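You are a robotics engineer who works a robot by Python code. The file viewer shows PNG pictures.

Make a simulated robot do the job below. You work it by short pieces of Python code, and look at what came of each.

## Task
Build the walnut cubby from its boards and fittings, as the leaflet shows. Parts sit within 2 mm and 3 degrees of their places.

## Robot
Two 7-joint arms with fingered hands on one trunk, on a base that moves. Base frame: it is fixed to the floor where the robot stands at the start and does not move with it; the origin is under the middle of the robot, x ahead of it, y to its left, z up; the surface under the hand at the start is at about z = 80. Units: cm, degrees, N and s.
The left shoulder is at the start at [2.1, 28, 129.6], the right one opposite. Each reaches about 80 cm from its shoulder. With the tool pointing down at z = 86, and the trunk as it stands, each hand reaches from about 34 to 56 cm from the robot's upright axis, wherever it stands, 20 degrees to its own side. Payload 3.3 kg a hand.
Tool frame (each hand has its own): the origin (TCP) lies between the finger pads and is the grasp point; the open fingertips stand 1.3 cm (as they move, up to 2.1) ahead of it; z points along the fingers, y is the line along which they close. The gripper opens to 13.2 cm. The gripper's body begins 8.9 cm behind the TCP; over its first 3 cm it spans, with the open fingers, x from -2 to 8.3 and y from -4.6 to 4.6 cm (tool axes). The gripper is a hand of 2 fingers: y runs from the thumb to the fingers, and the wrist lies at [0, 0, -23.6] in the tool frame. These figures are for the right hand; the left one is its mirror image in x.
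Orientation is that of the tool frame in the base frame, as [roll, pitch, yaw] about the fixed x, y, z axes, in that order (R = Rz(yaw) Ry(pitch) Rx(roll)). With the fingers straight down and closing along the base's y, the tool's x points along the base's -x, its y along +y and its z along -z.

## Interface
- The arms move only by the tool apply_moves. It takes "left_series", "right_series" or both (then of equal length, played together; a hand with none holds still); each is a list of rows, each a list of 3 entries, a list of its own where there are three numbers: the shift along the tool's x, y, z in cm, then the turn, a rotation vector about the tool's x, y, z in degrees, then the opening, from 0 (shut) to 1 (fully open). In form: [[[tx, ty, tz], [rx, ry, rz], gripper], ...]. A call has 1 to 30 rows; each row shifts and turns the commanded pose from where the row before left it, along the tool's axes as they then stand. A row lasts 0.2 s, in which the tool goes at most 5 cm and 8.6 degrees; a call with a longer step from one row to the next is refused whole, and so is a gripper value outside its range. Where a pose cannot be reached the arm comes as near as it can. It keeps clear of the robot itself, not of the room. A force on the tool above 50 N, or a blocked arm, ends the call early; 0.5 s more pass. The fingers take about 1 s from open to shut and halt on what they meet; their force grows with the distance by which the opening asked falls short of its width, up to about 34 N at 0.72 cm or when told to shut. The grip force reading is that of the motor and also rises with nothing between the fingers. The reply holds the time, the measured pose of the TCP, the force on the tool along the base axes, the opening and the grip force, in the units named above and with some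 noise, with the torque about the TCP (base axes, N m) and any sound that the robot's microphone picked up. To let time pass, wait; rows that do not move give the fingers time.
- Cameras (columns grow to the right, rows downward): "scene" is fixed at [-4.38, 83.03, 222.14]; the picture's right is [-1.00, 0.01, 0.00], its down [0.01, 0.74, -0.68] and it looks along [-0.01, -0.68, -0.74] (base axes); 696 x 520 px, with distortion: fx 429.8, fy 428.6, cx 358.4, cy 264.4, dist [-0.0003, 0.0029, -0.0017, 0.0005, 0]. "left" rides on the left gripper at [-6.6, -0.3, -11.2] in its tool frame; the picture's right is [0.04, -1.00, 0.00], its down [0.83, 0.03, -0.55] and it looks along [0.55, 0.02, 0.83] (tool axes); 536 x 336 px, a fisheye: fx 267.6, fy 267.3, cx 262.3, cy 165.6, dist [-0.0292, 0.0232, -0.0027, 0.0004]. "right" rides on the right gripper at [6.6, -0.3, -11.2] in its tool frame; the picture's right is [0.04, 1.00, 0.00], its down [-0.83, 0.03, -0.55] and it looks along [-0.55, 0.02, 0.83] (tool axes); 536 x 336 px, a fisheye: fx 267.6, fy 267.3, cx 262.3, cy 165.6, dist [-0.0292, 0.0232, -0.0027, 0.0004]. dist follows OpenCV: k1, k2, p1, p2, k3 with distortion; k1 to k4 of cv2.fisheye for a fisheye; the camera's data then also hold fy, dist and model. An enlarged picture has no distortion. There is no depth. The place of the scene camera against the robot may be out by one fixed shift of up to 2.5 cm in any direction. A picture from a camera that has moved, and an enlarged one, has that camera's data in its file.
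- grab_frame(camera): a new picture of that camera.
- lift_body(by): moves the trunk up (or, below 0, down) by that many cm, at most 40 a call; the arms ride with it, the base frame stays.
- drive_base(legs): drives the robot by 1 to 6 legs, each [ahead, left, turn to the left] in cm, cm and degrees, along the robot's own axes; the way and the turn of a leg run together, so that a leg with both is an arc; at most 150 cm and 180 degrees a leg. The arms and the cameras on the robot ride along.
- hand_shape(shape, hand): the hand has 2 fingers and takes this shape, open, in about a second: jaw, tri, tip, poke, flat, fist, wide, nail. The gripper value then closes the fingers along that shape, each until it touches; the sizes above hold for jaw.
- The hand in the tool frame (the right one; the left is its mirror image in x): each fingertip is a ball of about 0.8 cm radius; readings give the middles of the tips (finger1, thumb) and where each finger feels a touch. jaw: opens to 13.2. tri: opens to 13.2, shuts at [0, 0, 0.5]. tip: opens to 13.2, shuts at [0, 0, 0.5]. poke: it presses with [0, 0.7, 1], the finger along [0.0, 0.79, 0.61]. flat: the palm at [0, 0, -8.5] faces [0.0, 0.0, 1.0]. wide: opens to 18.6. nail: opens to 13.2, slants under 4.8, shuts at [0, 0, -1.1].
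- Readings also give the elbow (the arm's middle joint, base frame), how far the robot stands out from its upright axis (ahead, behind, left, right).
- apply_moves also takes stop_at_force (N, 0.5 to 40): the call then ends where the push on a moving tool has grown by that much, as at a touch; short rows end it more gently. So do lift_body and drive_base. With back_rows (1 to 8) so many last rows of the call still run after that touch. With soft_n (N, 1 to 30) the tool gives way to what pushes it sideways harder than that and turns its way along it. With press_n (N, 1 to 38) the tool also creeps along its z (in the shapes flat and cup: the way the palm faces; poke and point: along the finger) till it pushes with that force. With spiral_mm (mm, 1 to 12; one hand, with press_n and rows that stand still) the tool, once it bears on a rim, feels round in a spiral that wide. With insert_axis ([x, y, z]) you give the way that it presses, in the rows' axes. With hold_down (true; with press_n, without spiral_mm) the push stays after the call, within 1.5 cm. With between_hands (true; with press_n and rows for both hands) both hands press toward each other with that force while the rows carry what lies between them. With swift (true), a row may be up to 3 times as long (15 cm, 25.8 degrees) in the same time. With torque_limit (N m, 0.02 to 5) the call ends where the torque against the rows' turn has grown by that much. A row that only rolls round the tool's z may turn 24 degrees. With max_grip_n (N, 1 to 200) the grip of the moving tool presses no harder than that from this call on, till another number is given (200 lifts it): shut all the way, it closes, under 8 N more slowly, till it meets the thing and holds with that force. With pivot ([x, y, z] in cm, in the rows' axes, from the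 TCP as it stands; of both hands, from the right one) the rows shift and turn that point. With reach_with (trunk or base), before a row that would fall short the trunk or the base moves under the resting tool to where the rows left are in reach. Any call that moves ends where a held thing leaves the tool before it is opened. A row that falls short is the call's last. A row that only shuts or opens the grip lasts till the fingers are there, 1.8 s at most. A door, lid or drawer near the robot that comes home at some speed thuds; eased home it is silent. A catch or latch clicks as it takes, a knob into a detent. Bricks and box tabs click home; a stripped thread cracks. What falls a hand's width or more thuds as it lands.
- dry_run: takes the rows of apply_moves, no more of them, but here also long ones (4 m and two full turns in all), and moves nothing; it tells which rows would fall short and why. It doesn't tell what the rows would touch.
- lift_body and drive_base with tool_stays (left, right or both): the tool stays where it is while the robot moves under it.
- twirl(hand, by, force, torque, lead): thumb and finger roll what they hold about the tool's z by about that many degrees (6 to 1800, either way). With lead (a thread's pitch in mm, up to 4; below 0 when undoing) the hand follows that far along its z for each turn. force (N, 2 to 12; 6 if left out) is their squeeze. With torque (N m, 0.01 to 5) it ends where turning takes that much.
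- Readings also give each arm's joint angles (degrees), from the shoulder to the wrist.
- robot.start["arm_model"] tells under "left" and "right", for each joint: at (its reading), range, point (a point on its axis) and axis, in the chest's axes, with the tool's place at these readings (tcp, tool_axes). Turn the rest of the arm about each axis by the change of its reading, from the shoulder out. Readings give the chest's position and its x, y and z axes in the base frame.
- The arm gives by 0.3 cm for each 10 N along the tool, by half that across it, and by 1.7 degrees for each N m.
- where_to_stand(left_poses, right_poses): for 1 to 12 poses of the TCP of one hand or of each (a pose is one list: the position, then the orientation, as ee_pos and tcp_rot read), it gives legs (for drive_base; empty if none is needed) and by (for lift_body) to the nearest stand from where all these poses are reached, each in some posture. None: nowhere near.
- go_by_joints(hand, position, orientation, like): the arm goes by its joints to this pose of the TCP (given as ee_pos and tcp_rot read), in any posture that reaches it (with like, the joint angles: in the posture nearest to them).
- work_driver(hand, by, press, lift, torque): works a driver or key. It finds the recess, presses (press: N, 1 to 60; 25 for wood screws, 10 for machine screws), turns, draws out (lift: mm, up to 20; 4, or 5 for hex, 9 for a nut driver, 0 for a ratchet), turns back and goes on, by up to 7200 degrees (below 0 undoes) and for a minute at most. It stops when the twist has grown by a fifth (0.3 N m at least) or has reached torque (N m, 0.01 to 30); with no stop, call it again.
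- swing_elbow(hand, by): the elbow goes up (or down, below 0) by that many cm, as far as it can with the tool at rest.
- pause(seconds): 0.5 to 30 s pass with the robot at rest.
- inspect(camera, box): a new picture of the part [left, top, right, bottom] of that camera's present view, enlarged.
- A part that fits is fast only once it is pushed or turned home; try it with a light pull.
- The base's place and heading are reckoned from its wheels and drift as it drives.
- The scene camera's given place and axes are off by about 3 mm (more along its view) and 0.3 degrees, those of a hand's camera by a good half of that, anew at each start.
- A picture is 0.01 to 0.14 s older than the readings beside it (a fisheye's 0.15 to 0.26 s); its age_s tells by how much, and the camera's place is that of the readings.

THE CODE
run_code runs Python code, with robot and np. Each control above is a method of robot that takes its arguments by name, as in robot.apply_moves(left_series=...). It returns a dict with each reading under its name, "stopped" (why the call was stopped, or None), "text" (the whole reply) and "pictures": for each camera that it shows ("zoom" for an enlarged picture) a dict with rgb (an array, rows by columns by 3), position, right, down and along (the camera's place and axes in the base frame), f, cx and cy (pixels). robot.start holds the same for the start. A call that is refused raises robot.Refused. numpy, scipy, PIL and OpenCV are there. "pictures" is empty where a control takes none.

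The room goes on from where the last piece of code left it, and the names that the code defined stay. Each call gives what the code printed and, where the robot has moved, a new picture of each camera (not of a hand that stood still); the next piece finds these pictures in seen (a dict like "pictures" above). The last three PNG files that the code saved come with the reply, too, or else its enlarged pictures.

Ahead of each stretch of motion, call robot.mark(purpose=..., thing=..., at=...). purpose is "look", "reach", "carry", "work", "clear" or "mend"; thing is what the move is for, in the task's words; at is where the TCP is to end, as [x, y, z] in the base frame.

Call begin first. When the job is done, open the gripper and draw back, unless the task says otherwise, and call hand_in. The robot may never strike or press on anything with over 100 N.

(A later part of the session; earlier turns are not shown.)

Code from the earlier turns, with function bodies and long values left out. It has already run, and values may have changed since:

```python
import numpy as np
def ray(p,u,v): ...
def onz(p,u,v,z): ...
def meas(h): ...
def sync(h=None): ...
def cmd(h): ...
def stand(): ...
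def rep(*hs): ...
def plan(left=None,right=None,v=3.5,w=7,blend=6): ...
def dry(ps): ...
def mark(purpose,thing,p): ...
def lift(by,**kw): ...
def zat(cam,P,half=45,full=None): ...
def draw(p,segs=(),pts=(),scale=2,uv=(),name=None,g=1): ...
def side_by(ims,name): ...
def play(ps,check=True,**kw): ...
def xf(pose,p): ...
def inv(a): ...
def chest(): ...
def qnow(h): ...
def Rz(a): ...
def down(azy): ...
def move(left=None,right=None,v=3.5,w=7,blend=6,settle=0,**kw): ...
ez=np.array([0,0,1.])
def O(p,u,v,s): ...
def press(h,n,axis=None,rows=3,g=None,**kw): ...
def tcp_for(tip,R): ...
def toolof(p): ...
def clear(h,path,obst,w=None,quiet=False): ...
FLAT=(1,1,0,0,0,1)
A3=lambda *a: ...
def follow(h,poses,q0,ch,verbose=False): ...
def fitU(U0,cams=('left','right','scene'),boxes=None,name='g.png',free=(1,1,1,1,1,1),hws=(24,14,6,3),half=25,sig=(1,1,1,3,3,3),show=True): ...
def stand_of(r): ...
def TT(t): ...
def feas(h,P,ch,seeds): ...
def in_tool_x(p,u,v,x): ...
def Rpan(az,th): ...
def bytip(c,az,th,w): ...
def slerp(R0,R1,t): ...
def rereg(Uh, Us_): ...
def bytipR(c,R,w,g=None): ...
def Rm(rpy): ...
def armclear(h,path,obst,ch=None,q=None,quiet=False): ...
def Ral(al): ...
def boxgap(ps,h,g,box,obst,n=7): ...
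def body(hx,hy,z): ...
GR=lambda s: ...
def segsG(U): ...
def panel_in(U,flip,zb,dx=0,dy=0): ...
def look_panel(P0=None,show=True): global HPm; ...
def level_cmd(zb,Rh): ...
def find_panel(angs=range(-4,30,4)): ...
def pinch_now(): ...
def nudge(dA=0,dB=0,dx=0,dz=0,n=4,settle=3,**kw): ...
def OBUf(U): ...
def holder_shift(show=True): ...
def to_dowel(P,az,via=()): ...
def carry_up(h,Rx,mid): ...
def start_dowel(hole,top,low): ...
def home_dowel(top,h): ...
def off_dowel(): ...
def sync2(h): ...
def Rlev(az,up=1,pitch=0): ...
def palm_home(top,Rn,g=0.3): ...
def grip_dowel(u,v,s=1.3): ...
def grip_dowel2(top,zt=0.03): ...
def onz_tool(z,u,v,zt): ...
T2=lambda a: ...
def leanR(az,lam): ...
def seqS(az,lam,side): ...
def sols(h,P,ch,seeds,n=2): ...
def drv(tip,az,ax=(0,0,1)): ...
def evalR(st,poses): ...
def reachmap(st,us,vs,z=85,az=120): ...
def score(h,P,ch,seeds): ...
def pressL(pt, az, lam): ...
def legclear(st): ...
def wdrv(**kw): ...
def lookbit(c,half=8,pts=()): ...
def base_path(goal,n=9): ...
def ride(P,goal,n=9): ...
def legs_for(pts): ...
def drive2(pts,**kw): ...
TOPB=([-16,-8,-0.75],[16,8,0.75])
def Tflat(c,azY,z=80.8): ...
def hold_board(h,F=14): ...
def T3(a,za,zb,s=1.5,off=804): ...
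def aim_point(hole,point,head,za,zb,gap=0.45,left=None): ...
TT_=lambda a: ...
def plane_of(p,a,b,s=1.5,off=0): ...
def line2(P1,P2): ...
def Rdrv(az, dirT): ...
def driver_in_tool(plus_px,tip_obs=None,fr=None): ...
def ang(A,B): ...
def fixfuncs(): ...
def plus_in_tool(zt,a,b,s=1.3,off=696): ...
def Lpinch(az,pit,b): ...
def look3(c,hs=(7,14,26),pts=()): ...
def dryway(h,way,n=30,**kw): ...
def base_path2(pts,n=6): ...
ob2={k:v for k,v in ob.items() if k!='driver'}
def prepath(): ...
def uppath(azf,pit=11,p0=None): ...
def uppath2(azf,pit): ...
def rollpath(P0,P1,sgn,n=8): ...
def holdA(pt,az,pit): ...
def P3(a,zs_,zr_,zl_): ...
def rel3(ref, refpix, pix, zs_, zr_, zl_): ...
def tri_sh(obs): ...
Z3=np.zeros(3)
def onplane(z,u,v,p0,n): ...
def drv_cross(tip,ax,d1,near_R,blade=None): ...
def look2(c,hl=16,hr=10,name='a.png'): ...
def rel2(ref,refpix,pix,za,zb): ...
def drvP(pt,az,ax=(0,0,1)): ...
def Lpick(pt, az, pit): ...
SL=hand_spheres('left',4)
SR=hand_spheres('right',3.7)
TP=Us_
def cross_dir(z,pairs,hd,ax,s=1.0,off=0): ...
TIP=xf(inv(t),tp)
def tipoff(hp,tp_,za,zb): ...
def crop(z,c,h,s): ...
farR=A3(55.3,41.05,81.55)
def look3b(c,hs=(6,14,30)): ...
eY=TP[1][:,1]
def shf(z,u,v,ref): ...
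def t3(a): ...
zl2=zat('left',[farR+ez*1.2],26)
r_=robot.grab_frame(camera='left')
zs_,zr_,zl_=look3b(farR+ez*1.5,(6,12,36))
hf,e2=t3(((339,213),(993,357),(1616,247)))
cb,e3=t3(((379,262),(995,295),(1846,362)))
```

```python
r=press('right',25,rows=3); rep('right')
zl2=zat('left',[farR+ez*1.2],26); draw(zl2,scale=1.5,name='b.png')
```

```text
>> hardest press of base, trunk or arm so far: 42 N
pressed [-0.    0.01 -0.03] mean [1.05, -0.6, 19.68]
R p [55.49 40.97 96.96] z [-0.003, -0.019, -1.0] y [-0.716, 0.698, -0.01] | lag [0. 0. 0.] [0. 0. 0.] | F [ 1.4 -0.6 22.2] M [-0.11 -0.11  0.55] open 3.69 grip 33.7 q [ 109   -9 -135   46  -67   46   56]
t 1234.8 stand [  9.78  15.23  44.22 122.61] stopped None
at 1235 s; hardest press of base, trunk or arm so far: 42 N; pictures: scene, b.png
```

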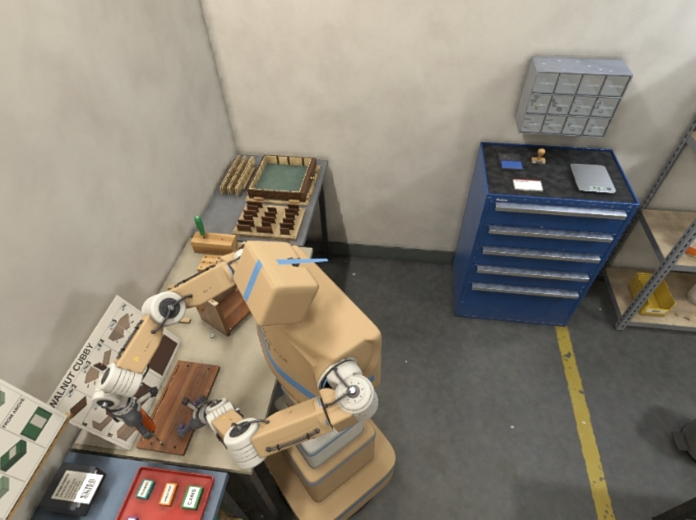

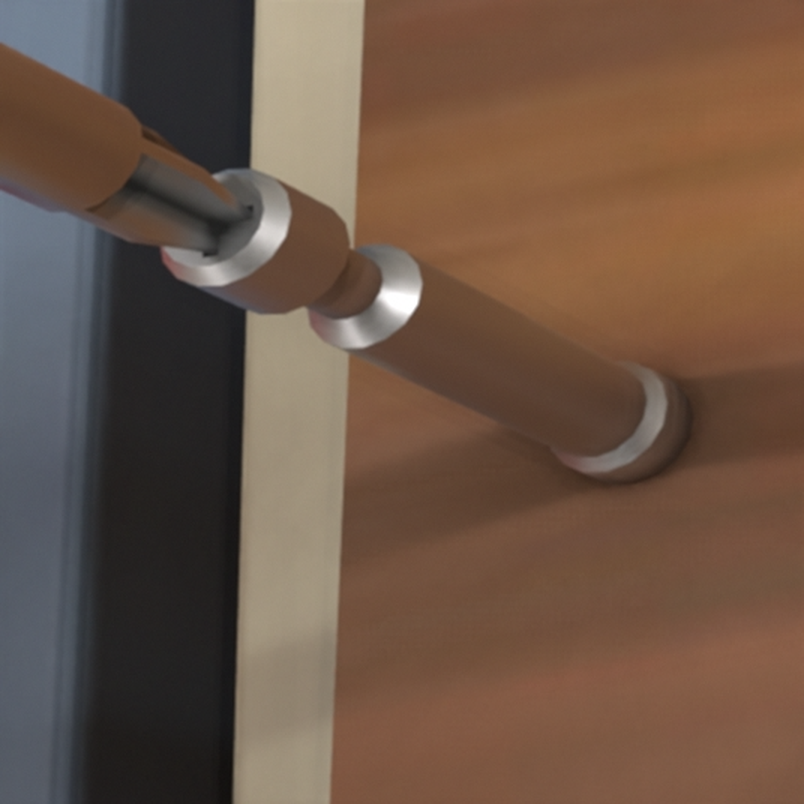

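```python
p,R=cmd('right'); sync('left'); pl,Rl=cmd('left')
mark('clear','cam bolt',p+ez*4)
r=move(right=[(p+ez*4.5,R,0)],left=[(pl+ez*4.0,Rl,0.38)],v=2.2); rep()
S6=(10.0,3.0,32.0,131.5)
pts=[S6[:3]]
s0=stand()
for h in('right','left'):
    pr,Rr=meas(h); path=[]
    for st in base_path2(pts):
        dR=Rz(st[2]-s0[2]); P=(A3(st[0],st[1],0)+dR@(pr-A3(s0[0],s0[1],0)),dR@Rr); path.append((*P,0.38))
    print(h,path[-1][0].round(1)); clear(h,path,ob2)
print([(np.round(st,1).tolist(),legclear(np.array(st))) for st in base_path2(pts)])
zs_,zr_,zl_=look3b(farR+ez*1.5,(6,12,36))
```

```text
>> hardest press of base, trunk or arm so far: 42 N
L p [51.48 30.99 85.38] z [0.733, -0.156, -0.663] y [0.207, 0.978, -0.001] | lag [-0.06 -0.1  -0.58] [ 0.1  0.3 -0.1] | F [0.1 0.2 0.8] M [ 0.02 -0.02  0.  ] open 5.19 grip 0.1 q [  84  -14 -125   79  -15  -29 -152]
R p [ 55.6   41.   100.66] z [-0.01, -0.02, -1.0] y [-0.705, 0.709, -0.007] | lag [ 0.11  0.03 -0.8 ] [-0.1  0.4 -0.9] | F [ 0.3  0.9 -3.4] M [-0.01  0.01  0.  ] open 3.67 grip 34.6 q [ 114  -11 -136   45  -69   51   54]
t 1236.1 stand [  9.78  15.23  44.22 122.53] stopped None
right [ 60.2  18.5 100.7]
right {}
left [54.1  9.6 85.4]
left {'table': (4.1, 0, [-0.0, 3.3, 0.5]), 'top': (2.6, 0, [-0.0, 3.3, 0.5])}
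[([10.0, 12.8, 41.8], np.float64(3.9)), ([10.2, 10.3, 39.3], np.float64(5.0)), ([10.2, 7.9, 36.9], np.float64(5.9)), ([10.2, 5.4, 34.4], np.float64(6.7)), ([10.0, 3.0, 32.0], np.float64(7.8))]
at 1236 s; hardest press of base, trunk or arm so far: 42 N; pictures: scene, right, left, a.png
```

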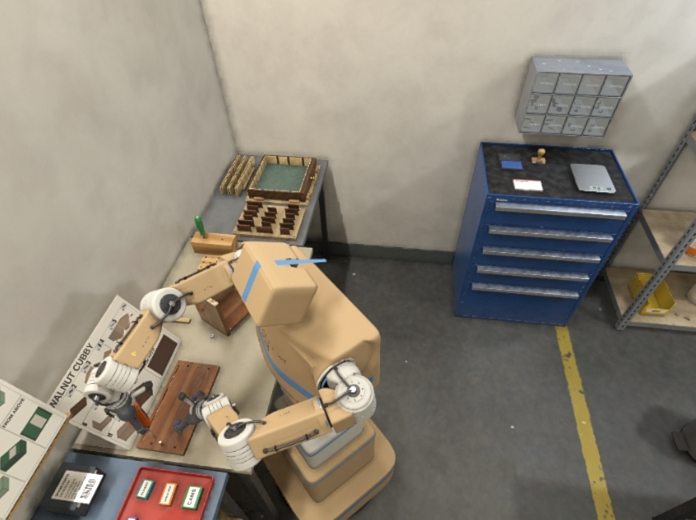

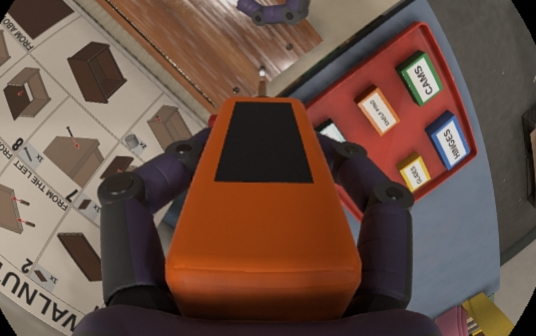

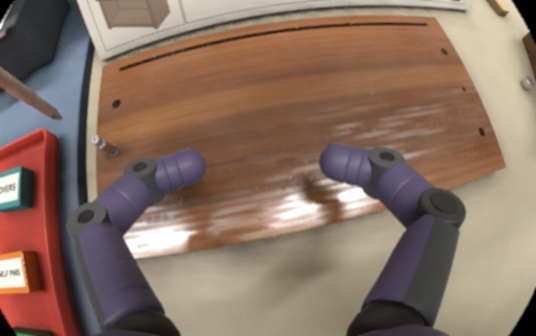

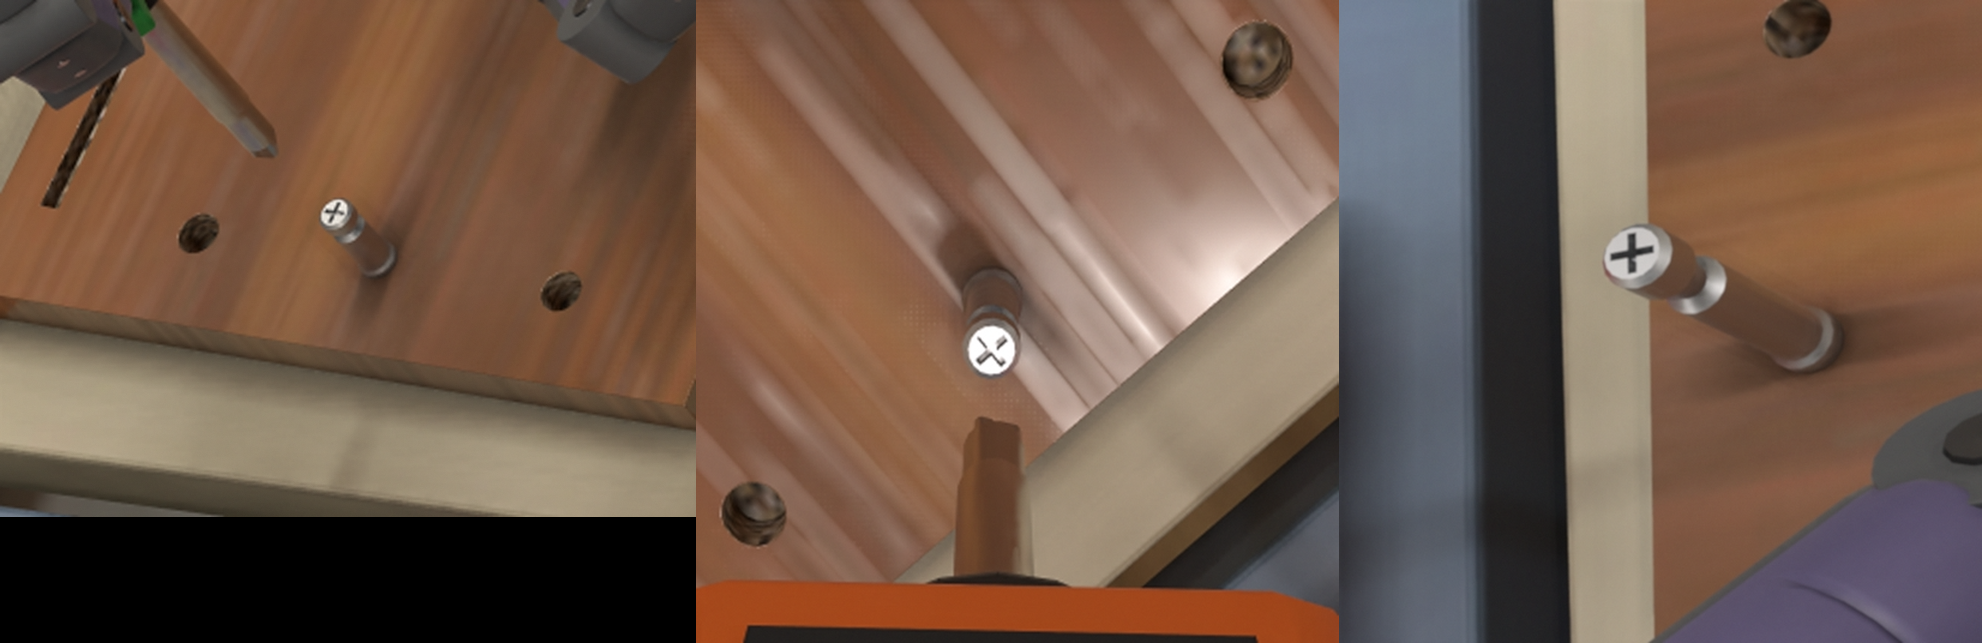

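```python
t=toolof(zr_); hf=farR+ez*2.72
DCf=cross_dir(zr_,[((977,366),(1007,337)),((979,336),(1005,366))],hf,ez,1.2,696); d_=t[1].T@DCf; print('recess in tool',np.degrees(np.arctan2(d_[1],d_[0]))%90)
tipm=xf(meas('right'),TIP); za=zat('left',[tipm],20); draw(za,scale=1.5,name='b.png')
dc=t[1].T@(za['position']-tipm); print('cam az',np.degrees(np.arctan2(dc[1],dc[0])),za['down']@t[1],za['right']@t[1])
sS=shf(zs_,379.5,262,farR); fR=(onz(zr_,(754-696)/1.2,514/1.2,81.55)+onz(zr_,(1257-696)/1.2,59/1.2,81.55))/2
tp,e=tri_sh([((zs_,272,153),sS+fR-farR),((zr_,(997-696)/1.2,427/1.2),Z3)]); print(xf(inv(t),tp),e)
```

```text
arms [-1. -0.  0.] [-1.    0.02  0.  ]
recess in tool 45.345842661483225
cam az -6.645984237765458 [0.49 0.83 0.26] [ 0.85 -0.52  0.05]
[-0.22  0.1  13.01] [0.05, 0.05]
at 1236 s; hardest press of base, trunk or arm so far: 42 N; pictures: b.png
```

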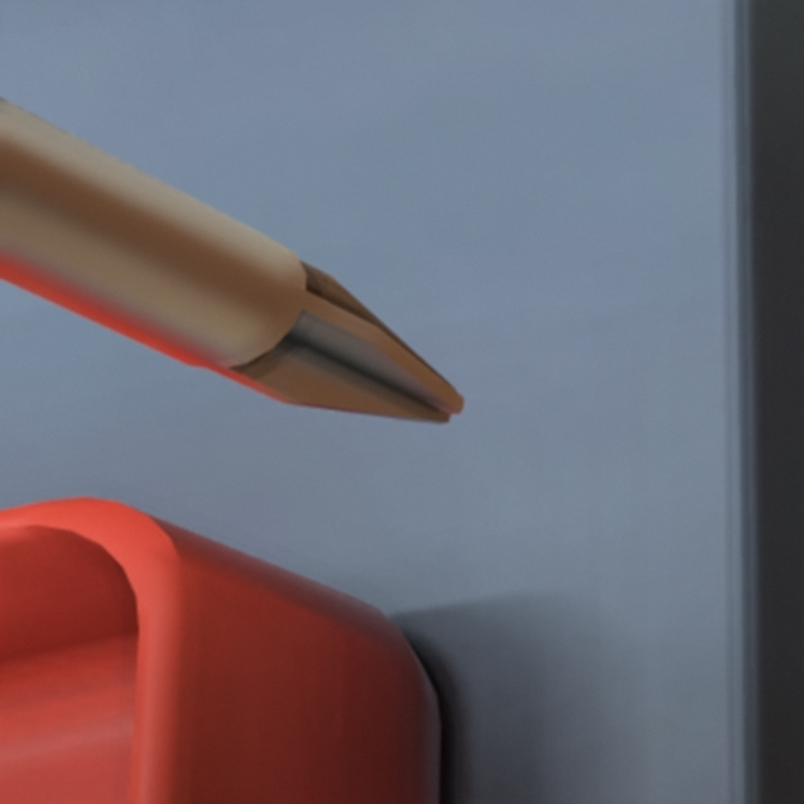

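```python
BLADE=53.0; TIP=A3(-0.22,0.1,13.03); PT=TIP+A3(-0.06,0.03,3.58)
mark('reach','cam bolt',A3(60.2,18.5,109.7))
r=lift(9); r=drive2([S6[:3]]); rep()
B1=A3(63.9,-37.7,85.9)
zs_=zat('scene',[B1],8); draw(zs_,scale=1.5,pts=[B1],name='a.png')
```

```text
>> hardest press of base, trunk or arm so far: 42 N
>> hardest press of base, trunk or arm so far: 42 N
L p [53.92  9.38 94.4 ] z [0.683, -0.307, -0.663] y [0.409, 0.912, -0.001] | lag [0. 0. 0.] [0. 0. 0.] | F [-0.4  0.4 -0.3] M [ 0.01 -0.03  0.02] open 5.19 grip 0.1 q [  80  -13 -121   78  -16  -29 -157]
R p [ 59.99  18.4  109.65] z [-0.012, -0.016, -1.0] y [-0.541, 0.841, -0.007] | lag [0. 0. 0.] [0. 0. 0.] | F [ 0.  -0.1 -4.3] M [ 0.02  0.   -0.05] open 3.67 grip 34.1 q [ 112  -12 -137   41  -71   52   52]
t 1240.2 stand [ 10.65   3.05  32.02 131.48] stopped None
at 1240 s; hardest press of base, trunk or arm so far: 42 N; pictures: scene, right, left, a.png
```

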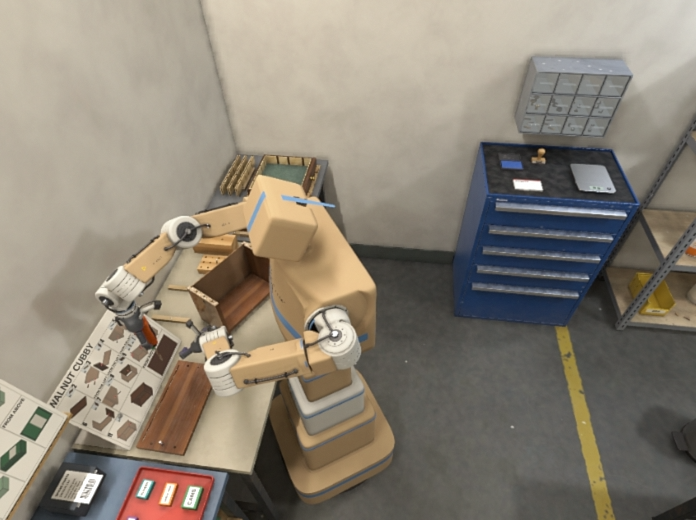

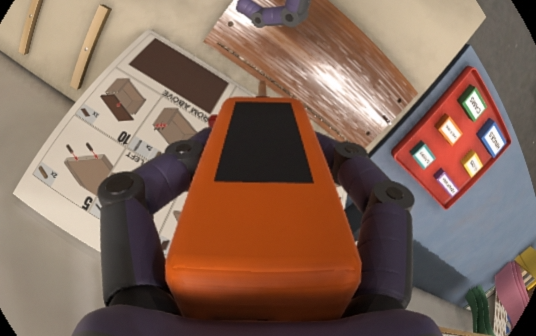

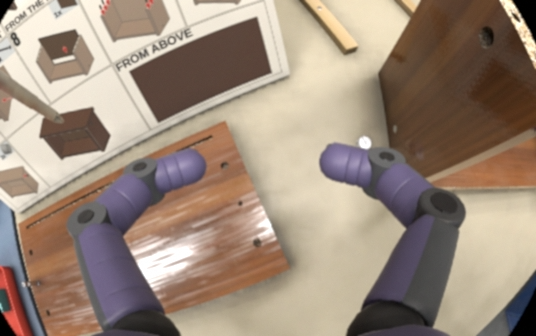

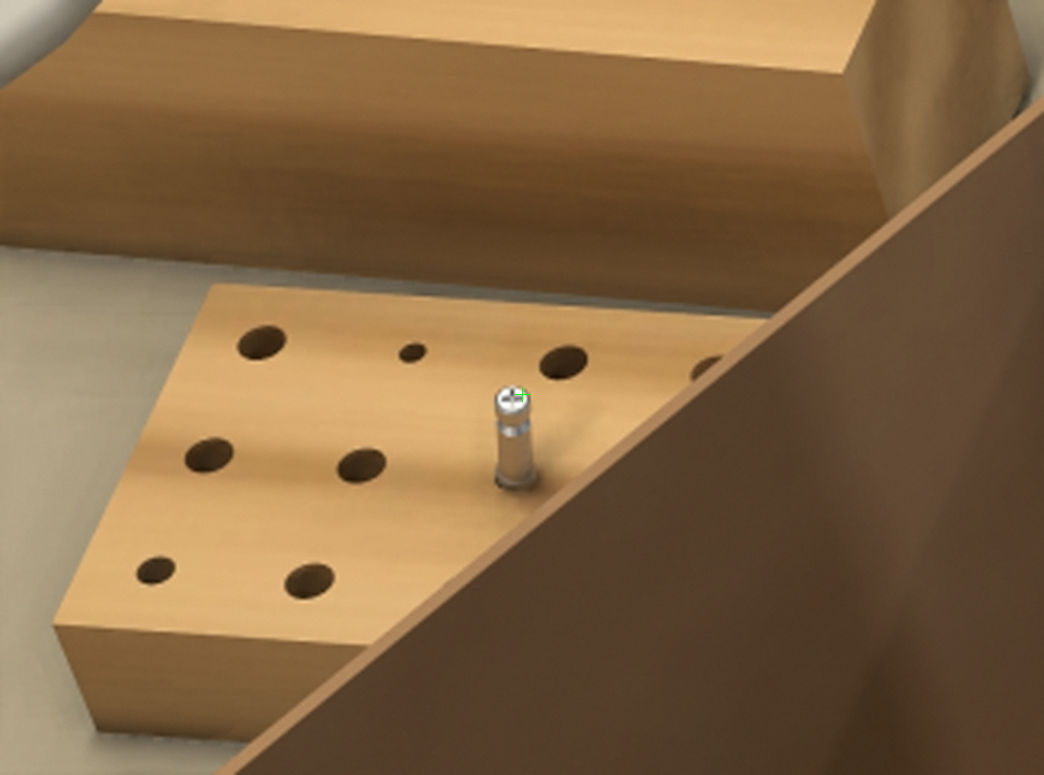

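```python
c0=onz(zs_,97/1.5,731/1.5,80.05); o,d=ray(zs_,55/1.5,625/1.5); s_=((c0-o)[:2]@d[:2])/(d[:2]@d[:2]); HZ=(o+d*s_)[2]; print('holder top',HZ)
b0=onz(zs_,516/1.5,479/1.5,HZ); print('base',b0)
o,d=ray(zs_,512/1.5,399/1.5); w_=o-b0; bq=w_@d; disc=bq*bq-(w_@w_-2.72**2); print([(o+d*(-bq+sg*np.sqrt(max(disc,0)))).round(2) for sg in(1,-1)],disc)
Uh,_=fitU(TP,('left','right'),boxes=(TOPB,),free=FLAT,hws=(24,14,6,3),name='g.png'); print(Uh[0]-TP[0])
```

```text
holder top 83.04406249067253
base [ 64.9  -38.08  83.04]
[array([ 65.97, -40.53,  82.56]), array([ 64.21, -37.79,  85.66])] 5.058509796013823
fit: d [-0.13  0.06  0.    0.    0.   -0.54] inliers 101/101
[-0.13  0.06  0.  ]
at 1240 s; hardest press of base, trunk or arm so far: 42 N; pictures: g.png
```

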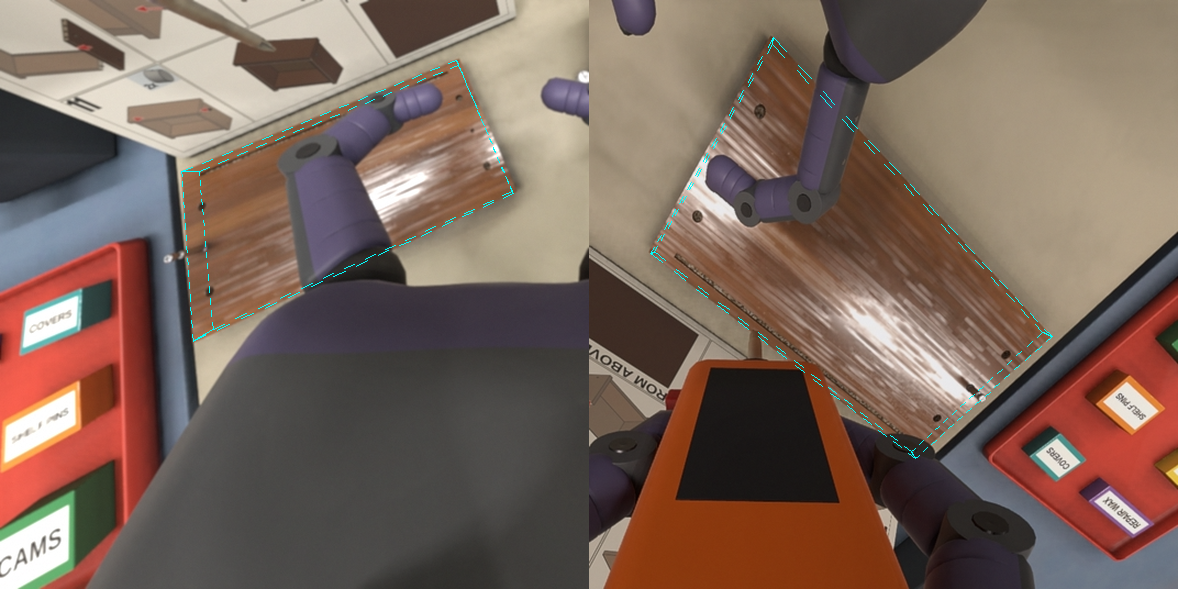

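```python
HEAD2=A3(64.21,-37.79,85.66); AX2=HEAD2-A3(64.9,-38.08,83.04); AX2/=np.linalg.norm(AX2)
Rn=drv(HEAD2,105,AX2)[1]; p,R=cmd('right')
wr=[(A3(66.5,-2,110),slerp(R,down(105),0.5),0),(A3(66.5,-16,110),down(105),0),(tcp_for(HEAD2+AX2*9+A3(2,2,0),slerp(down(105),Rn,0.6)),slerp(down(105),Rn,0.6),0),(tcp_for(HEAD2+AX2*2.2,Rn),Rn,0)]
PH=holdA((51.6,22.0),-10,42); wl=[(PH[0]+ez*1.6,PH[1],0.38)]
ps=plan(right=wr,left=wl,v=4.2,w=6,blend=5); dry(ps); clear('right',ps['right'],ob2); clear('left',ps['left'],ob2); armclear('right',ps['right'],ob2)
print(follow('right',[x[:2] for x in ps['right']][::3],qnow('right'),chest()),follow('left',[x[:2] for x in ps['left']][::4]+[PH],qnow('left'),chest()))
def shaftclear(path,obst):
    out={}
    for i,x in enumerate(path):
        X=np.array([xf(x[:2],A3(0,0,z_)) for z_ in np.linspace(5,16.7,12)])
        for k,(pose,(lo,hi)) in obst.items():
            Y=(X-pose[0])@pose[1]; d=np.linalg.norm(np.maximum(np.maximum(np.array(lo)-Y,Y-np.array(hi)),0),axis=1).min()
            if k not in out or d<out[k][0]: out[k]=(round(float(d),1),i)
    print('shaft',{k:v for k,v in out.items() if v[0]<7})
shaftclear(ps['right'],ob2)
print(min((np.linalg.norm((np.vstack([SR[:,:3],[[0,0,5],[0,0,9],[0,0,13]]])@x[1].T+x[0])[:,None]-(SL[:,:3]@y[1].T+y[0])[None],axis=2)-np.r_[SR[:,3],2.5,0.4,0.4][:,None]-SL[:,3][None]).min() for x,y in zip(ps['right'],ps['left'])))
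```

```text
dry(17): right hand would fall short: row 12, 13, 14, 15 (row 12: joint 3, 5 at its end (1 is at the shoulder); short by 0.9 cm and 0.0 degrees; another posture of the arm reaches the last pose; with reach_with the robot looks for a place from which the rows are in reach)
left fingertips at the last pose, as now bent (base frame): [[54.5, 18.9, 84.9], [52.6, 12.4, 84.9]]
right fingertips at the last pose, as now bent (base frame): [[56.3, -41.1, 99.3], [56.8, -46.1, 100.2]]
right {}
left {'table': (3.0, 16, [-0.0, -3.3, 0.5]), 'top': (1.5, 16, [-0.0, -3.3, 0.5])}
right arm {}
(array([12.6,  0. , 11. ]), array([ 32.67, 110.69, -53.14, 120.25, -60.43,  -8.25,  35.13])) (array([ 0. , 11.3, 10.3]), array([  67.35,   -3.91, -135.3 ,   68.9 ,    2.25,  -32.23, -159.36]))
shaft {'holder': (1.1, 16), 'table': (4.2, 16), 'B': (4.5, 7), 'panel': (5.9, 7)}
5.486674369242605
at 1240 s; hardest press of base, trunk or arm so far: 42 N; pictures: scene
```

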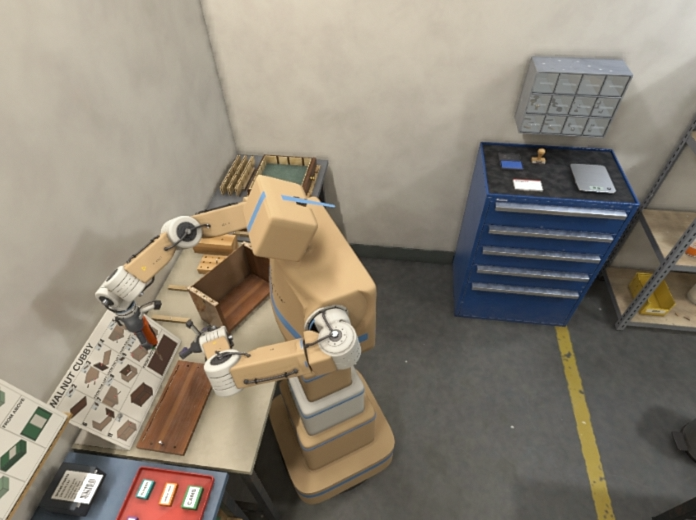

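```python
print(follow('right',[x[:2] for x in ps['right']][::2],qnow('right'),chest(),True))
for az_ in (70,105,140):
  for mid in ((66.5,-16,110),(68,-16,107)):
    Rn=drv(HEAD2,az_,AX2)[1]
    for k,w3 in enumerate([(tcp_for(HEAD2+AX2*7+A3(3,2,0),down(az_)),down(az_),0),(tcp_for(HEAD2+AX2*7+A3(3,2,0),Rn),Rn,0)]):
        wr=[(A3(66.5,-2,110),slerp(R,down(az_),0.5),0),(A3(*mid),down(az_) if k==0 else slerp(down(az_),Rn,0.5),0),w3,(tcp_for(HEAD2+AX2*2.2,Rn),Rn,0),(tcp_for(HEAD2-AX2*0.3,Rn),Rn,0)]
        print(az_,mid,k,dryway('right',wr,v=4.2,w=6,blend=5))
```

```text
[ 60.4  17.1 109.7] [ 112   -8 -134   44  -73   48   50] e0.0 m11 gap11.0
    [ 62.5  10.6 109.8] [ 118    8 -131   67  -67   40   59] e0.0 m15 gap14.4
    [ 64.9   2.9 109.9] [ 121   22 -131   78  -69   34   58] e0.0 m15 gap18.6
    [ 66.4  -5.  110. ] [ 125   36 -132   86  -72   29   54] e0.0 m12 gap22.8
    [ 66.4 -13.1 110. ] [ 130   50 -134   93  -77   24   51] e0.0 m7 gap26.8
    [ 65.2 -21.  109.2] [ 142   63 -143  102  -81   16   47] e0.3 m3 gap29.9
    [ 63.2 -28.7 108. ] [ 142   85 -124  109  -84    3   39] e12.6 m0 gap31.7
    [ 61.1 -35.  104.1] [ 15 117 -39 119 -55   1  38] e0.0 m25 gap32.4
    [ 60.2 -36.3 100.3] [ 38 110 -60 121 -59 -12  34] e0.0 m23 gap32.5
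(array([12.6,  0. , 11. ]), array([ 38.3 , 109.61, -60.24, 120.81, -59.44, -11.99,  34.05]))
70 (66.5, -16, 110) 0 (19, 'right hand would fall short: row 14, 15, 16, 17 (row 14: joint 3, 5 at its end (1 is at the shoulder); short by 3.6 cm and 0.0 degrees; another posture of the arm reaches the last pose; with reach_with the robot looks for a place from which the rows are in rea')
70 (66.5, -16, 110) 1 (18, 'right hand would fall short: row 13, 14, 15, 16 (row 13: joint 3, 5 at its end (1 is at the shoulder); short by 1.5 cm and 1.0 degrees; another posture of the arm reaches the last pose; with reach_with the robot looks for a place from which the rows are in rea')
70 (68, -16, 107) 0 (19, 'right hand would fall short: row 14, 15, 16, 17 (row 14: joint 3, 5 at its end (1 is at the shoulder); short by 1.3 cm and 0.0 degrees; another posture of the arm reaches the last pose; with reach_with the robot looks for a place from which the rows are in rea')
70 (68, -16, 107) 1 (18, 'right hand would fall short: row 14, 15, 16 (row 14: joint 3, 5 at its end (1 is at the shoulder); short by 3.7 cm and 2.0 degrees; another posture of the arm reaches the last pose; with reach_with the robot looks for a place from which the rows are in reach)')
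105 (66.5, -16, 110) 0 (18, 'right hand would fall short: row 13, 14, 15, 16 (row 13: joint 3, 5 at its end (1 is at the shoulder); short by 3.2 cm and 0.0 degrees; another posture of the arm reaches the last pose; with reach_with the robot looks for a place from which the rows are in rea')
105 (66.5, -16, 110) 1 (17, 'right hand would fall short: row 12, 13, 14, 15 (row 12: joint 3, 5 at its end (1 is at the shoulder); short by 1.3 cm and 1.0 degrees; another posture of the arm reaches the last pose; with reach_with the robot looks for a place from which the rows are in rea')
105 (68, -16, 107) 0 (18, 'right hand would fall short: row 13, 14, 15, 16 (row 13: joint 3, 5 at its end (1 is at the shoulder); short by 1.1 cm and 0.0 degrees; another posture of the arm reaches the last pose; with reach_with the robot looks for a place from which the rows are in rea')
105 (68, -16, 107) 1 (17, 'right hand would fall short: row 13, 14, 15 (row 13: joint 3, 5 at its end (1 is at the shoulder); short by 3.8 cm and 2.0 degrees; another posture of the arm reaches the last pose; with reach_with the robot looks for a place from which the rows are in reach)')
140 (66.5, -16, 110) 0 (18, 'right hand would fall short: row 13, 14, 15, 16 (row 13: joint 3, 5 at its end (1 is at the shoulder); short by 3.2 cm and 0.0 degrees; another posture of the arm reaches the last pose; with reach_with the robot looks for a place from which the rows are in rea')
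140 (66.5, -16, 110) 1 (17, 'right hand would fall short: row 12, 13, 14, 15 (row 12: joint 3, 5 at its end (1 is at the shoulder); short by 1.4 cm and 1.0 degrees; another posture of the arm reaches the last pose; with reach_with the robot looks for a place from which the rows are in rea')
140 (68, -16, 107) 0 (18, 'right hand would fall short: row 13, 14, 15, 16 (row 13: joint 3, 5 at its end (1 is at the shoulder); short by 1.1 cm and 0.0 degrees; another posture of the arm reaches the last pose; with reach_with the robot looks for a place from which the rows are in rea')
140 (68, -16, 107) 1 (17, 'right hand would fall short: row 13, 14, 15 (row 13: joint 3, 5 at its end (1 is at the shoulder); short by 3.8 cm and 2.0 degrees; another posture of the arm reaches the last pose; with reach_with the robot looks for a place from which the rows are in reach)')
at 1240 s; hardest press of base, trunk or arm so far: 42 N; pictures: scene
```

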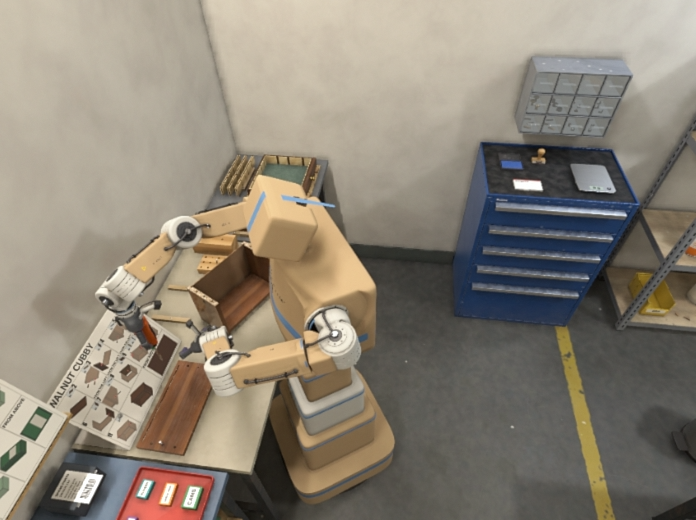

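```python
res=[]
for az_ in (105,):
  Rn=drv(HEAD2,az_,AX2)[1]
  for mid2 in ((69,-21,104),(71,-21,102),(72,-24,101)):
    for tl in (0,0.5,1.0):
      for w3p in (A3(4,1,0),A3(7,0,0)):
        Rm_=slerp(down(az_),Rn,tl); R3=slerp(down(az_),Rn,max(tl,0.5))
        wr=[(A3(67,-2,110),slerp(R,down(az_),0.5),0),(A3(68.5,-11,109),slerp(down(az_),Rm_,0.4),0),(A3(*mid2),Rm_,0),(tcp_for(HEAD2+AX2*3+w3p,R3),R3,0),(tcp_for(HEAD2+AX2*2.2,Rn),Rn,0),(tcp_for(HEAD2-AX2*0.3,Rn),Rn,0)]
        n_,tx=dryway('right',wr,v=4.0,w=6,blend=4); print(mid2,tl,w3p,n_,tx[:110])
```

```text
(69, -21, 104) 0 [4. 1. 0.] 19 right hand would fall short: row 16, 17, 18 (row 16: joint 3, 5 at its end (1 is at the shoulder); short by 2.
(69, -21, 104) 0 [7. 0. 0.] 19 right hand would fall short: row 16, 17, 18 (row 16: joint 3, 5 at its end (1 is at the shoulder); short by 2.
(69, -21, 104) 0.5 [4. 1. 0.] 19 right hand would fall short: row 16, 17, 18 (row 16: joint 3, 5 at its end (1 is at the shoulder); short by 3.
(69, -21, 104) 0.5 [7. 0. 0.] 19 right hand would fall short: row 16, 17, 18 (row 16: joint 3, 5 at its end (1 is at the shoulder); short by 2.
(69, -21, 104) 1.0 [4. 1. 0.] 18 right hand would fall short: row 15, 16, 17 (row 15: joint 3, 5 at its end (1 is at the shoulder); short by 3.
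(69, -21, 104) 1.0 [7. 0. 0.] 19 every row is in reach
(71, -21, 102) 0 [4. 1. 0.] 19 right hand would fall short: row 16, 17, 18 (row 16: joint 3, 5 at its end (1 is at the shoulder); short by 1.
(71, -21, 102) 0 [7. 0. 0.] 19 right hand would fall short: row 16, 17, 18 (row 16: joint 3, 5 at its end (1 is at the shoulder); short by 1.
(71, -21, 102) 0.5 [4. 1. 0.] 19 right hand would fall short: row 16, 17, 18 (row 16: joint 3, 5 at its end (1 is at the shoulder); short by 2.
(71, -21, 102) 0.5 [7. 0. 0.] 19 right hand would fall short: row 16, 17, 18 (row 16: joint 3, 5 at its end (1 is at the shoulder); short by 1.
(71, -21, 102) 1.0 [4. 1. 0.] 19 right hand would fall short: row 16, 17 (row 16: joint 3, 5 at its end (1 is at the shoulder); short by 2.9 cm
(71, -21, 102) 1.0 [7. 0. 0.] 19 every row is in reach
(72, -24, 101) 0 [4. 1. 0.] 19 right hand would fall short: row 16, 17, 18 (row 16: joint 3, 5 at its end (1 is at the shoulder); short by 1.
(72, -24, 101) 0 [7. 0. 0.] 20 right hand would fall short: row 17, 18, 19 (row 17: joint 5 at its end (1 is at the shoulder); short by 2.1 c
(72, -24, 101) 0.5 [4. 1. 0.] 19 right hand would fall short: row 16, 17, 18 (row 16: joint 3, 5 at its end (1 is at the shoulder); short by 1.
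(72, -24, 101) 0.5 [7. 0. 0.] 20 right hand would fall short: row 17, 18, 19 (row 17: joint 3, 5 at its end (1 is at the shoulder); short by 2.
(72, -24, 101) 1.0 [4. 1. 0.] 19 every row is in reach
(72, -24, 101) 1.0 [7. 0. 0.] 19 every row is in reach
at 1240 s; hardest press of base, trunk or arm so far: 42 N; pictures: scene
```

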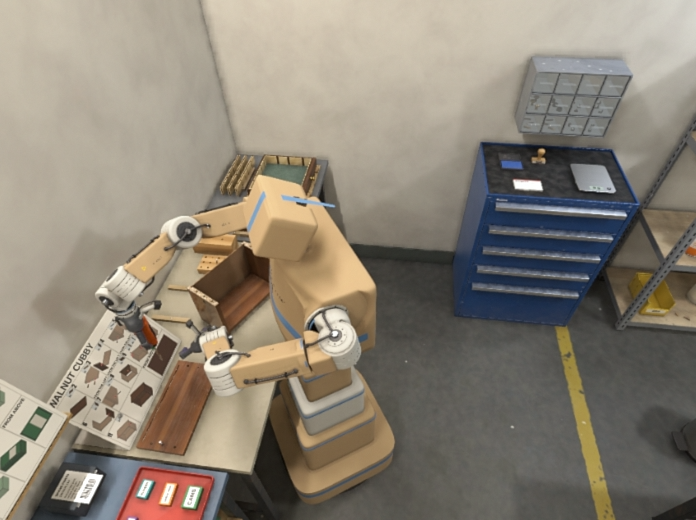

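```python
az_=105; Rn=drv(HEAD2,az_,AX2)[1]
wr=[(A3(67,-2,110),slerp(R,down(az_),0.5),0),(A3(68.5,-11,109),slerp(down(az_),Rn,0.4),0),(A3(71.5,-23,101.5),Rn,0),(tcp_for(HEAD2+AX2*2.6+A3(7,0,0),Rn),Rn,0),(tcp_for(HEAD2+AX2*2.0,Rn),Rn,0)]
ps=plan(right=wr,left=wl,v=4.0,w=6,blend=4); dry(ps); clear('right',ps['right'],ob2); shaftclear(ps['right'],ob2); armclear('right',ps['right'],ob2)
print(follow('right',[x[:2] for x in ps['right']][::2],qnow('right'),chest(),True))
print(list(ob2))
```

```text
dry(19): every row is in reach
left fingertips at the last pose, as now bent (base frame): [[54.5, 18.9, 84.9], [52.6, 12.4, 84.9]]
right fingertips at the last pose, as now bent (base frame): [[56.3, -41.1, 99.1], [56.8, -46.1, 100.0]]
right {}
shaft {'holder': (0.9, 18), 'table': (4.0, 18), 'B': (6.8, 7)}
right arm {}
    [ 60.4  17.2 109.7] [ 112   -9 -134   43  -73   49   51] e0.0 m11 gap10.9
    [ 62.5  11.1 109.8] [ 117    7 -132   65  -67   41   59] e0.0 m15 gap14.1
    [ 65.    4.  109.9] [ 120   20 -131   76  -69   35   57] e0.0 m15 gap18.0
    [ 67.1  -3.3 109.8] [ 123   32 -132   82  -71   29   55] e0.0 m12 gap21.8
    [ 68.5 -10.6 108.7] [ 125   45 -132   92  -75   17   57] e0.0 m9 gap25.7
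    [ 70.  -17.2 105.2] [ 124   56 -134   97  -73    5   54] e0.0 m10 gap28.5
    [ 70.9 -23.8 101.8] [ 120   69 -132   98  -73   -7   45] e0.0 m11 gap31.1
    [ 68.8 -31.  101. ] [ 131   84 -137  101  -77  -12   33] e0.0 m7 gap33.6
    [ 64.1 -36.2 100.4] [  8 112 -38 112 -49  -6  35] e0.0 m31 gap33.4
    [ 60.2 -36.3 100.1] [ 36 110 -59 121 -58 -12  34] e0.0 m23 gap32.5
(array([ 0. ,  7. , 10.9]), array([ 35.96, 109.82, -59.27, 120.61, -57.98, -11.96,  34.09]))
['manual', 'stand', 'holder', 'table', 'bot', 'B', 'A', 'panel', 'top', 'leaflet']
at 1240 s; hardest press of base, trunk or arm so far: 42 N; pictures: scene
```

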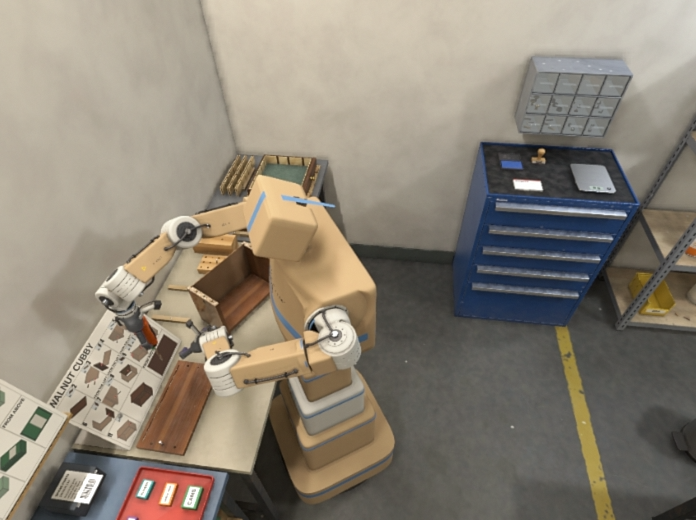

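```python
mark('reach','cam bolt',wr[-1][0])
for h in ps: ps[h]+=[ps[h][-1]]
r=play(ps); rep()
def lookRS(c,hr=10,hs=6,name='a.png'):
    za=zat('scene',[c],hs); zb=zat('right',[c],hr); side_by([draw(za,scale=1.5),draw(zb,scale=1.5)],name); return za,zb
za,zb=lookRS(HEAD2+AX2*0.3)
```

```text
>> hardest press of base, trunk or arm so far: 42 N
L p [51.25 22.25 84.36] z [0.728, -0.132, -0.673] y [0.178, 0.984, -0.001] | lag [0.02 0.19 0.08] [-0.   0.3 -0.2] | F [-1.4  0.5 -0.2] M [0.01 0.01 0.02] open 5.19 grip 0.1 q [  69   -1 -132   74    0  -34 -161]
R p [ 60.03 -36.39  99.98] z [0.253, -0.107, -0.962] y [-0.22, 0.962, -0.164] | lag [-0.18 -0.05 -0.1 ] [-0.  0.  0.] | F [-0.4 -0.9 -2.8] M [-0.03 -0.   -0.01] open 3.66 grip 34.0 q [ 97 107 -99 120 -83 -18  31]
t 1244.8 stand [ 10.65   3.09  32.02 131.68] stopped None
at 1245 s; hardest press of base, trunk or arm so far: 42 N; pictures: scene, right, left, a.png
```

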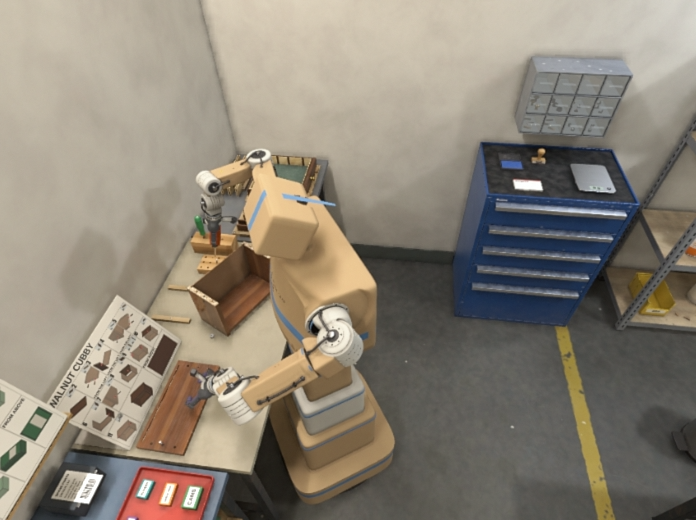

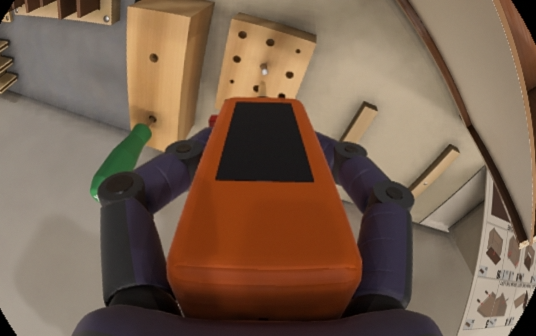

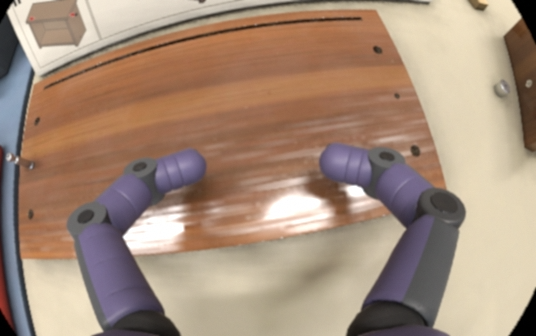

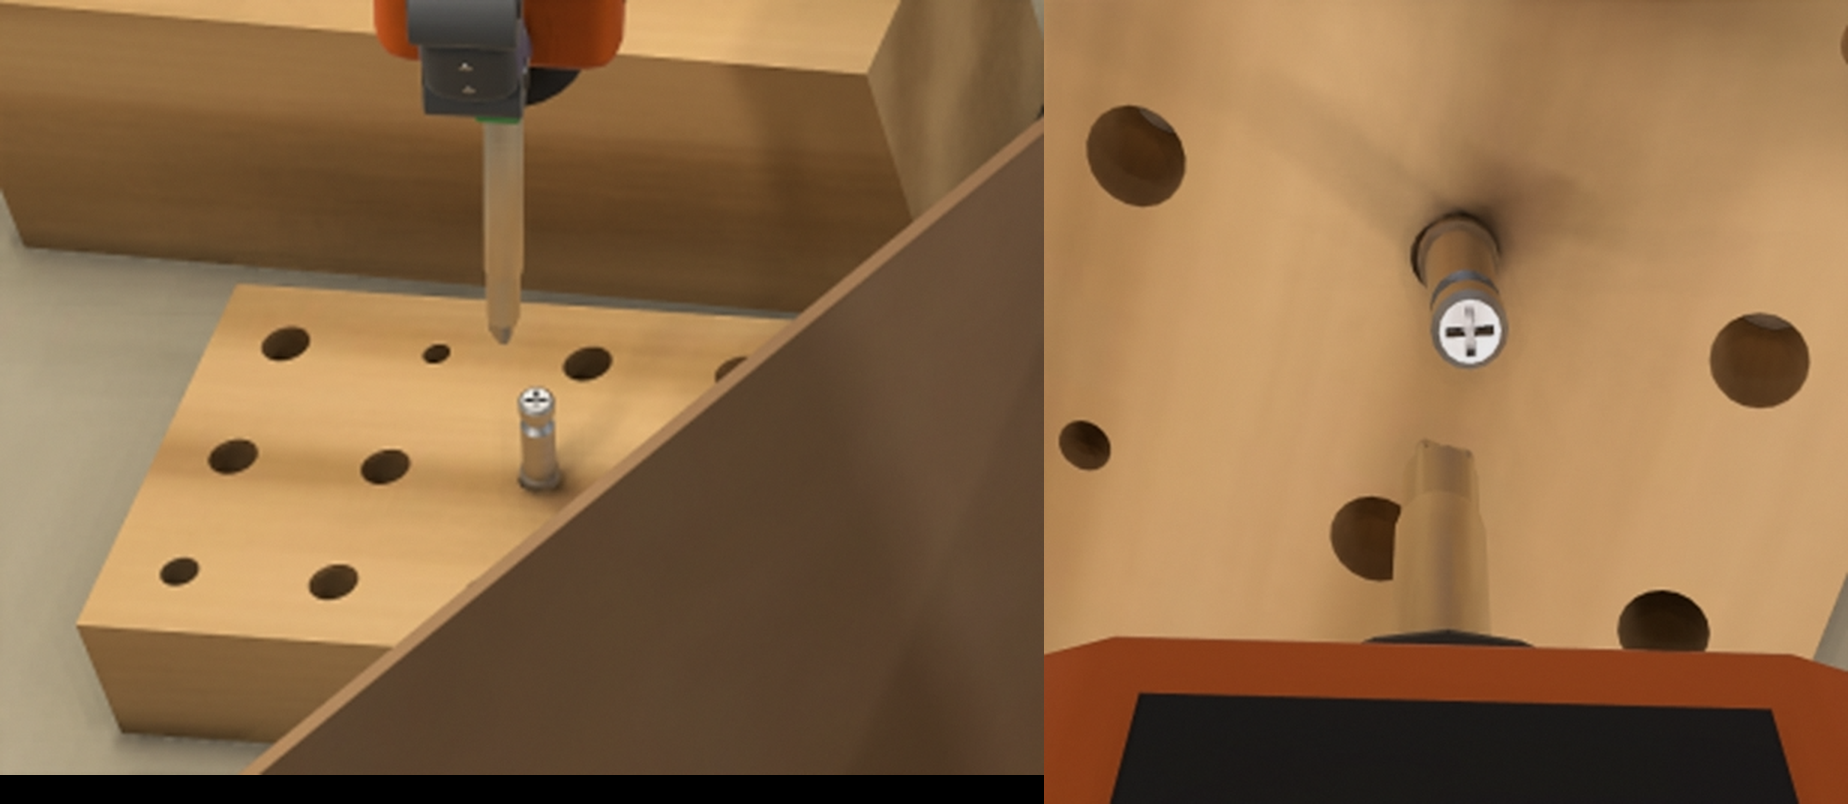

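```python
def relS(ref,refpix,pix,za,zb):
    obs=[]
    for z,a,b,o_ in((za,refpix[0],pix[0],0),(zb,refpix[1],pix[1],1044)):
        obs.append((O(z,b[0]-o_,b[1],1.5),shf(z,(a[0]-o_)/1.5,a[1]/1.5,ref)))
    return tri_sh(obs)
hp=((536,400),(1469,331))
HEAD2=onz(zb,(1469-1044)/1.5,331/1.5,85.66)
bs,e=relS(HEAD2,hp,((540,480),(1458,256)),za,zb); AX2=(HEAD2-bs)/np.linalg.norm(HEAD2-bs); print(HEAD2,bs,e,AX2,np.linalg.norm(HEAD2-bs))
tp,e=relS(HEAD2,hp,((502,340),(1448,452)),za,zb); d=tp-HEAD2; t=toolof(zb); print(e,'along',d@AX2,'lat',d-AX2*(d@AX2),'tip in tool',xf(inv(t),tp))
DC=cross_dir(zb,[((1446,334),(1494,328)),((1471,356),(1469,307))],HEAD2,AX2,1.5,1044)
TIPk=TIP.copy(); tipc=xf(cmd('right'),TIP)
for az_ in (60,150):
    Pn=drv_cross(tipc+(HEAD2+AX2*0.45-tp),AX2,DC,down(az_)); print(np.degrees(np.arctan2(Pn[1][1,1],Pn[1][0,1])),dryway('right',[(*Pn,0)],v=1,w=8))
```

```text
[ 63.58 -37.76  85.66] [ 64.32 -38.12  82.97] [0.0, 0.0] [-0.26  0.13  0.96] 2.8171695256570675
[0.02, 0.02] along 1.6828987432800342 lat [ 0.58 -0.06  0.17] tip in tool [-0.3   0.14 13.15]
arms [-0.35  0.91 -0.22] [-0.29  0.93 -0.21]
73.14265780152354 (6, 'every row is in reach')
163.9847819665838 (10, 'every row is in reach')
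at 1245 s; hardest press of base, trunk or arm so far: 42 N; pictures: scene
```

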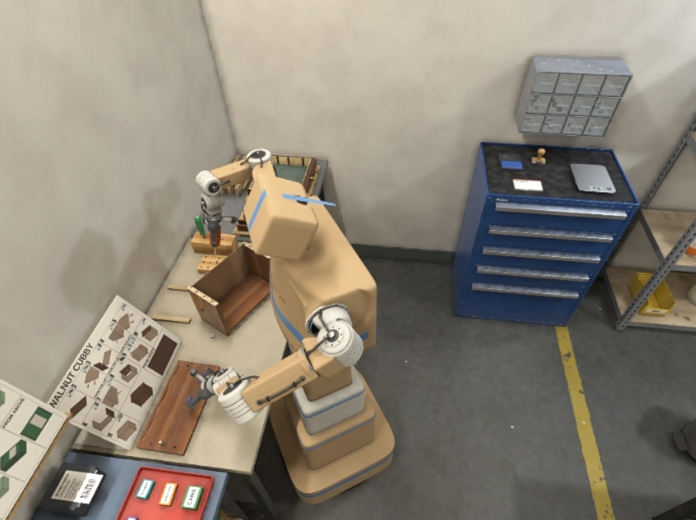

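```python
Pn=drv_cross(tipc+(HEAD2+AX2*0.45-tp),AX2,DC,down(150))
mark('reach','cam bolt',Pn[0])
r=move(right=[(*Pn,0)],v=1,w=8,settle=1); rep('right')
za,zb=lookRS(HEAD2+AX2*0.3)
```

```text
>> hardest press of base, trunk or arm so far: 42 N
R p [ 60.11 -36.24  98.72] z [0.265, -0.123, -0.956] y [-0.921, 0.263, -0.289] | lag [ 0.06  0.   -0.01] [ 0.3 -0.   0.2] | F [ 0.3 -0.3 -2.7] M [-0.04 -0.03  0.01] open 3.66 grip 33.8 q [ 74 105 -87 121 -72 -19 -27]
t 1247.8 stand [ 10.66   3.09  32.02 131.62] stopped None
at 1248 s; hardest press of base, trunk or arm so far: 42 N; pictures: scene, right, a.png
```

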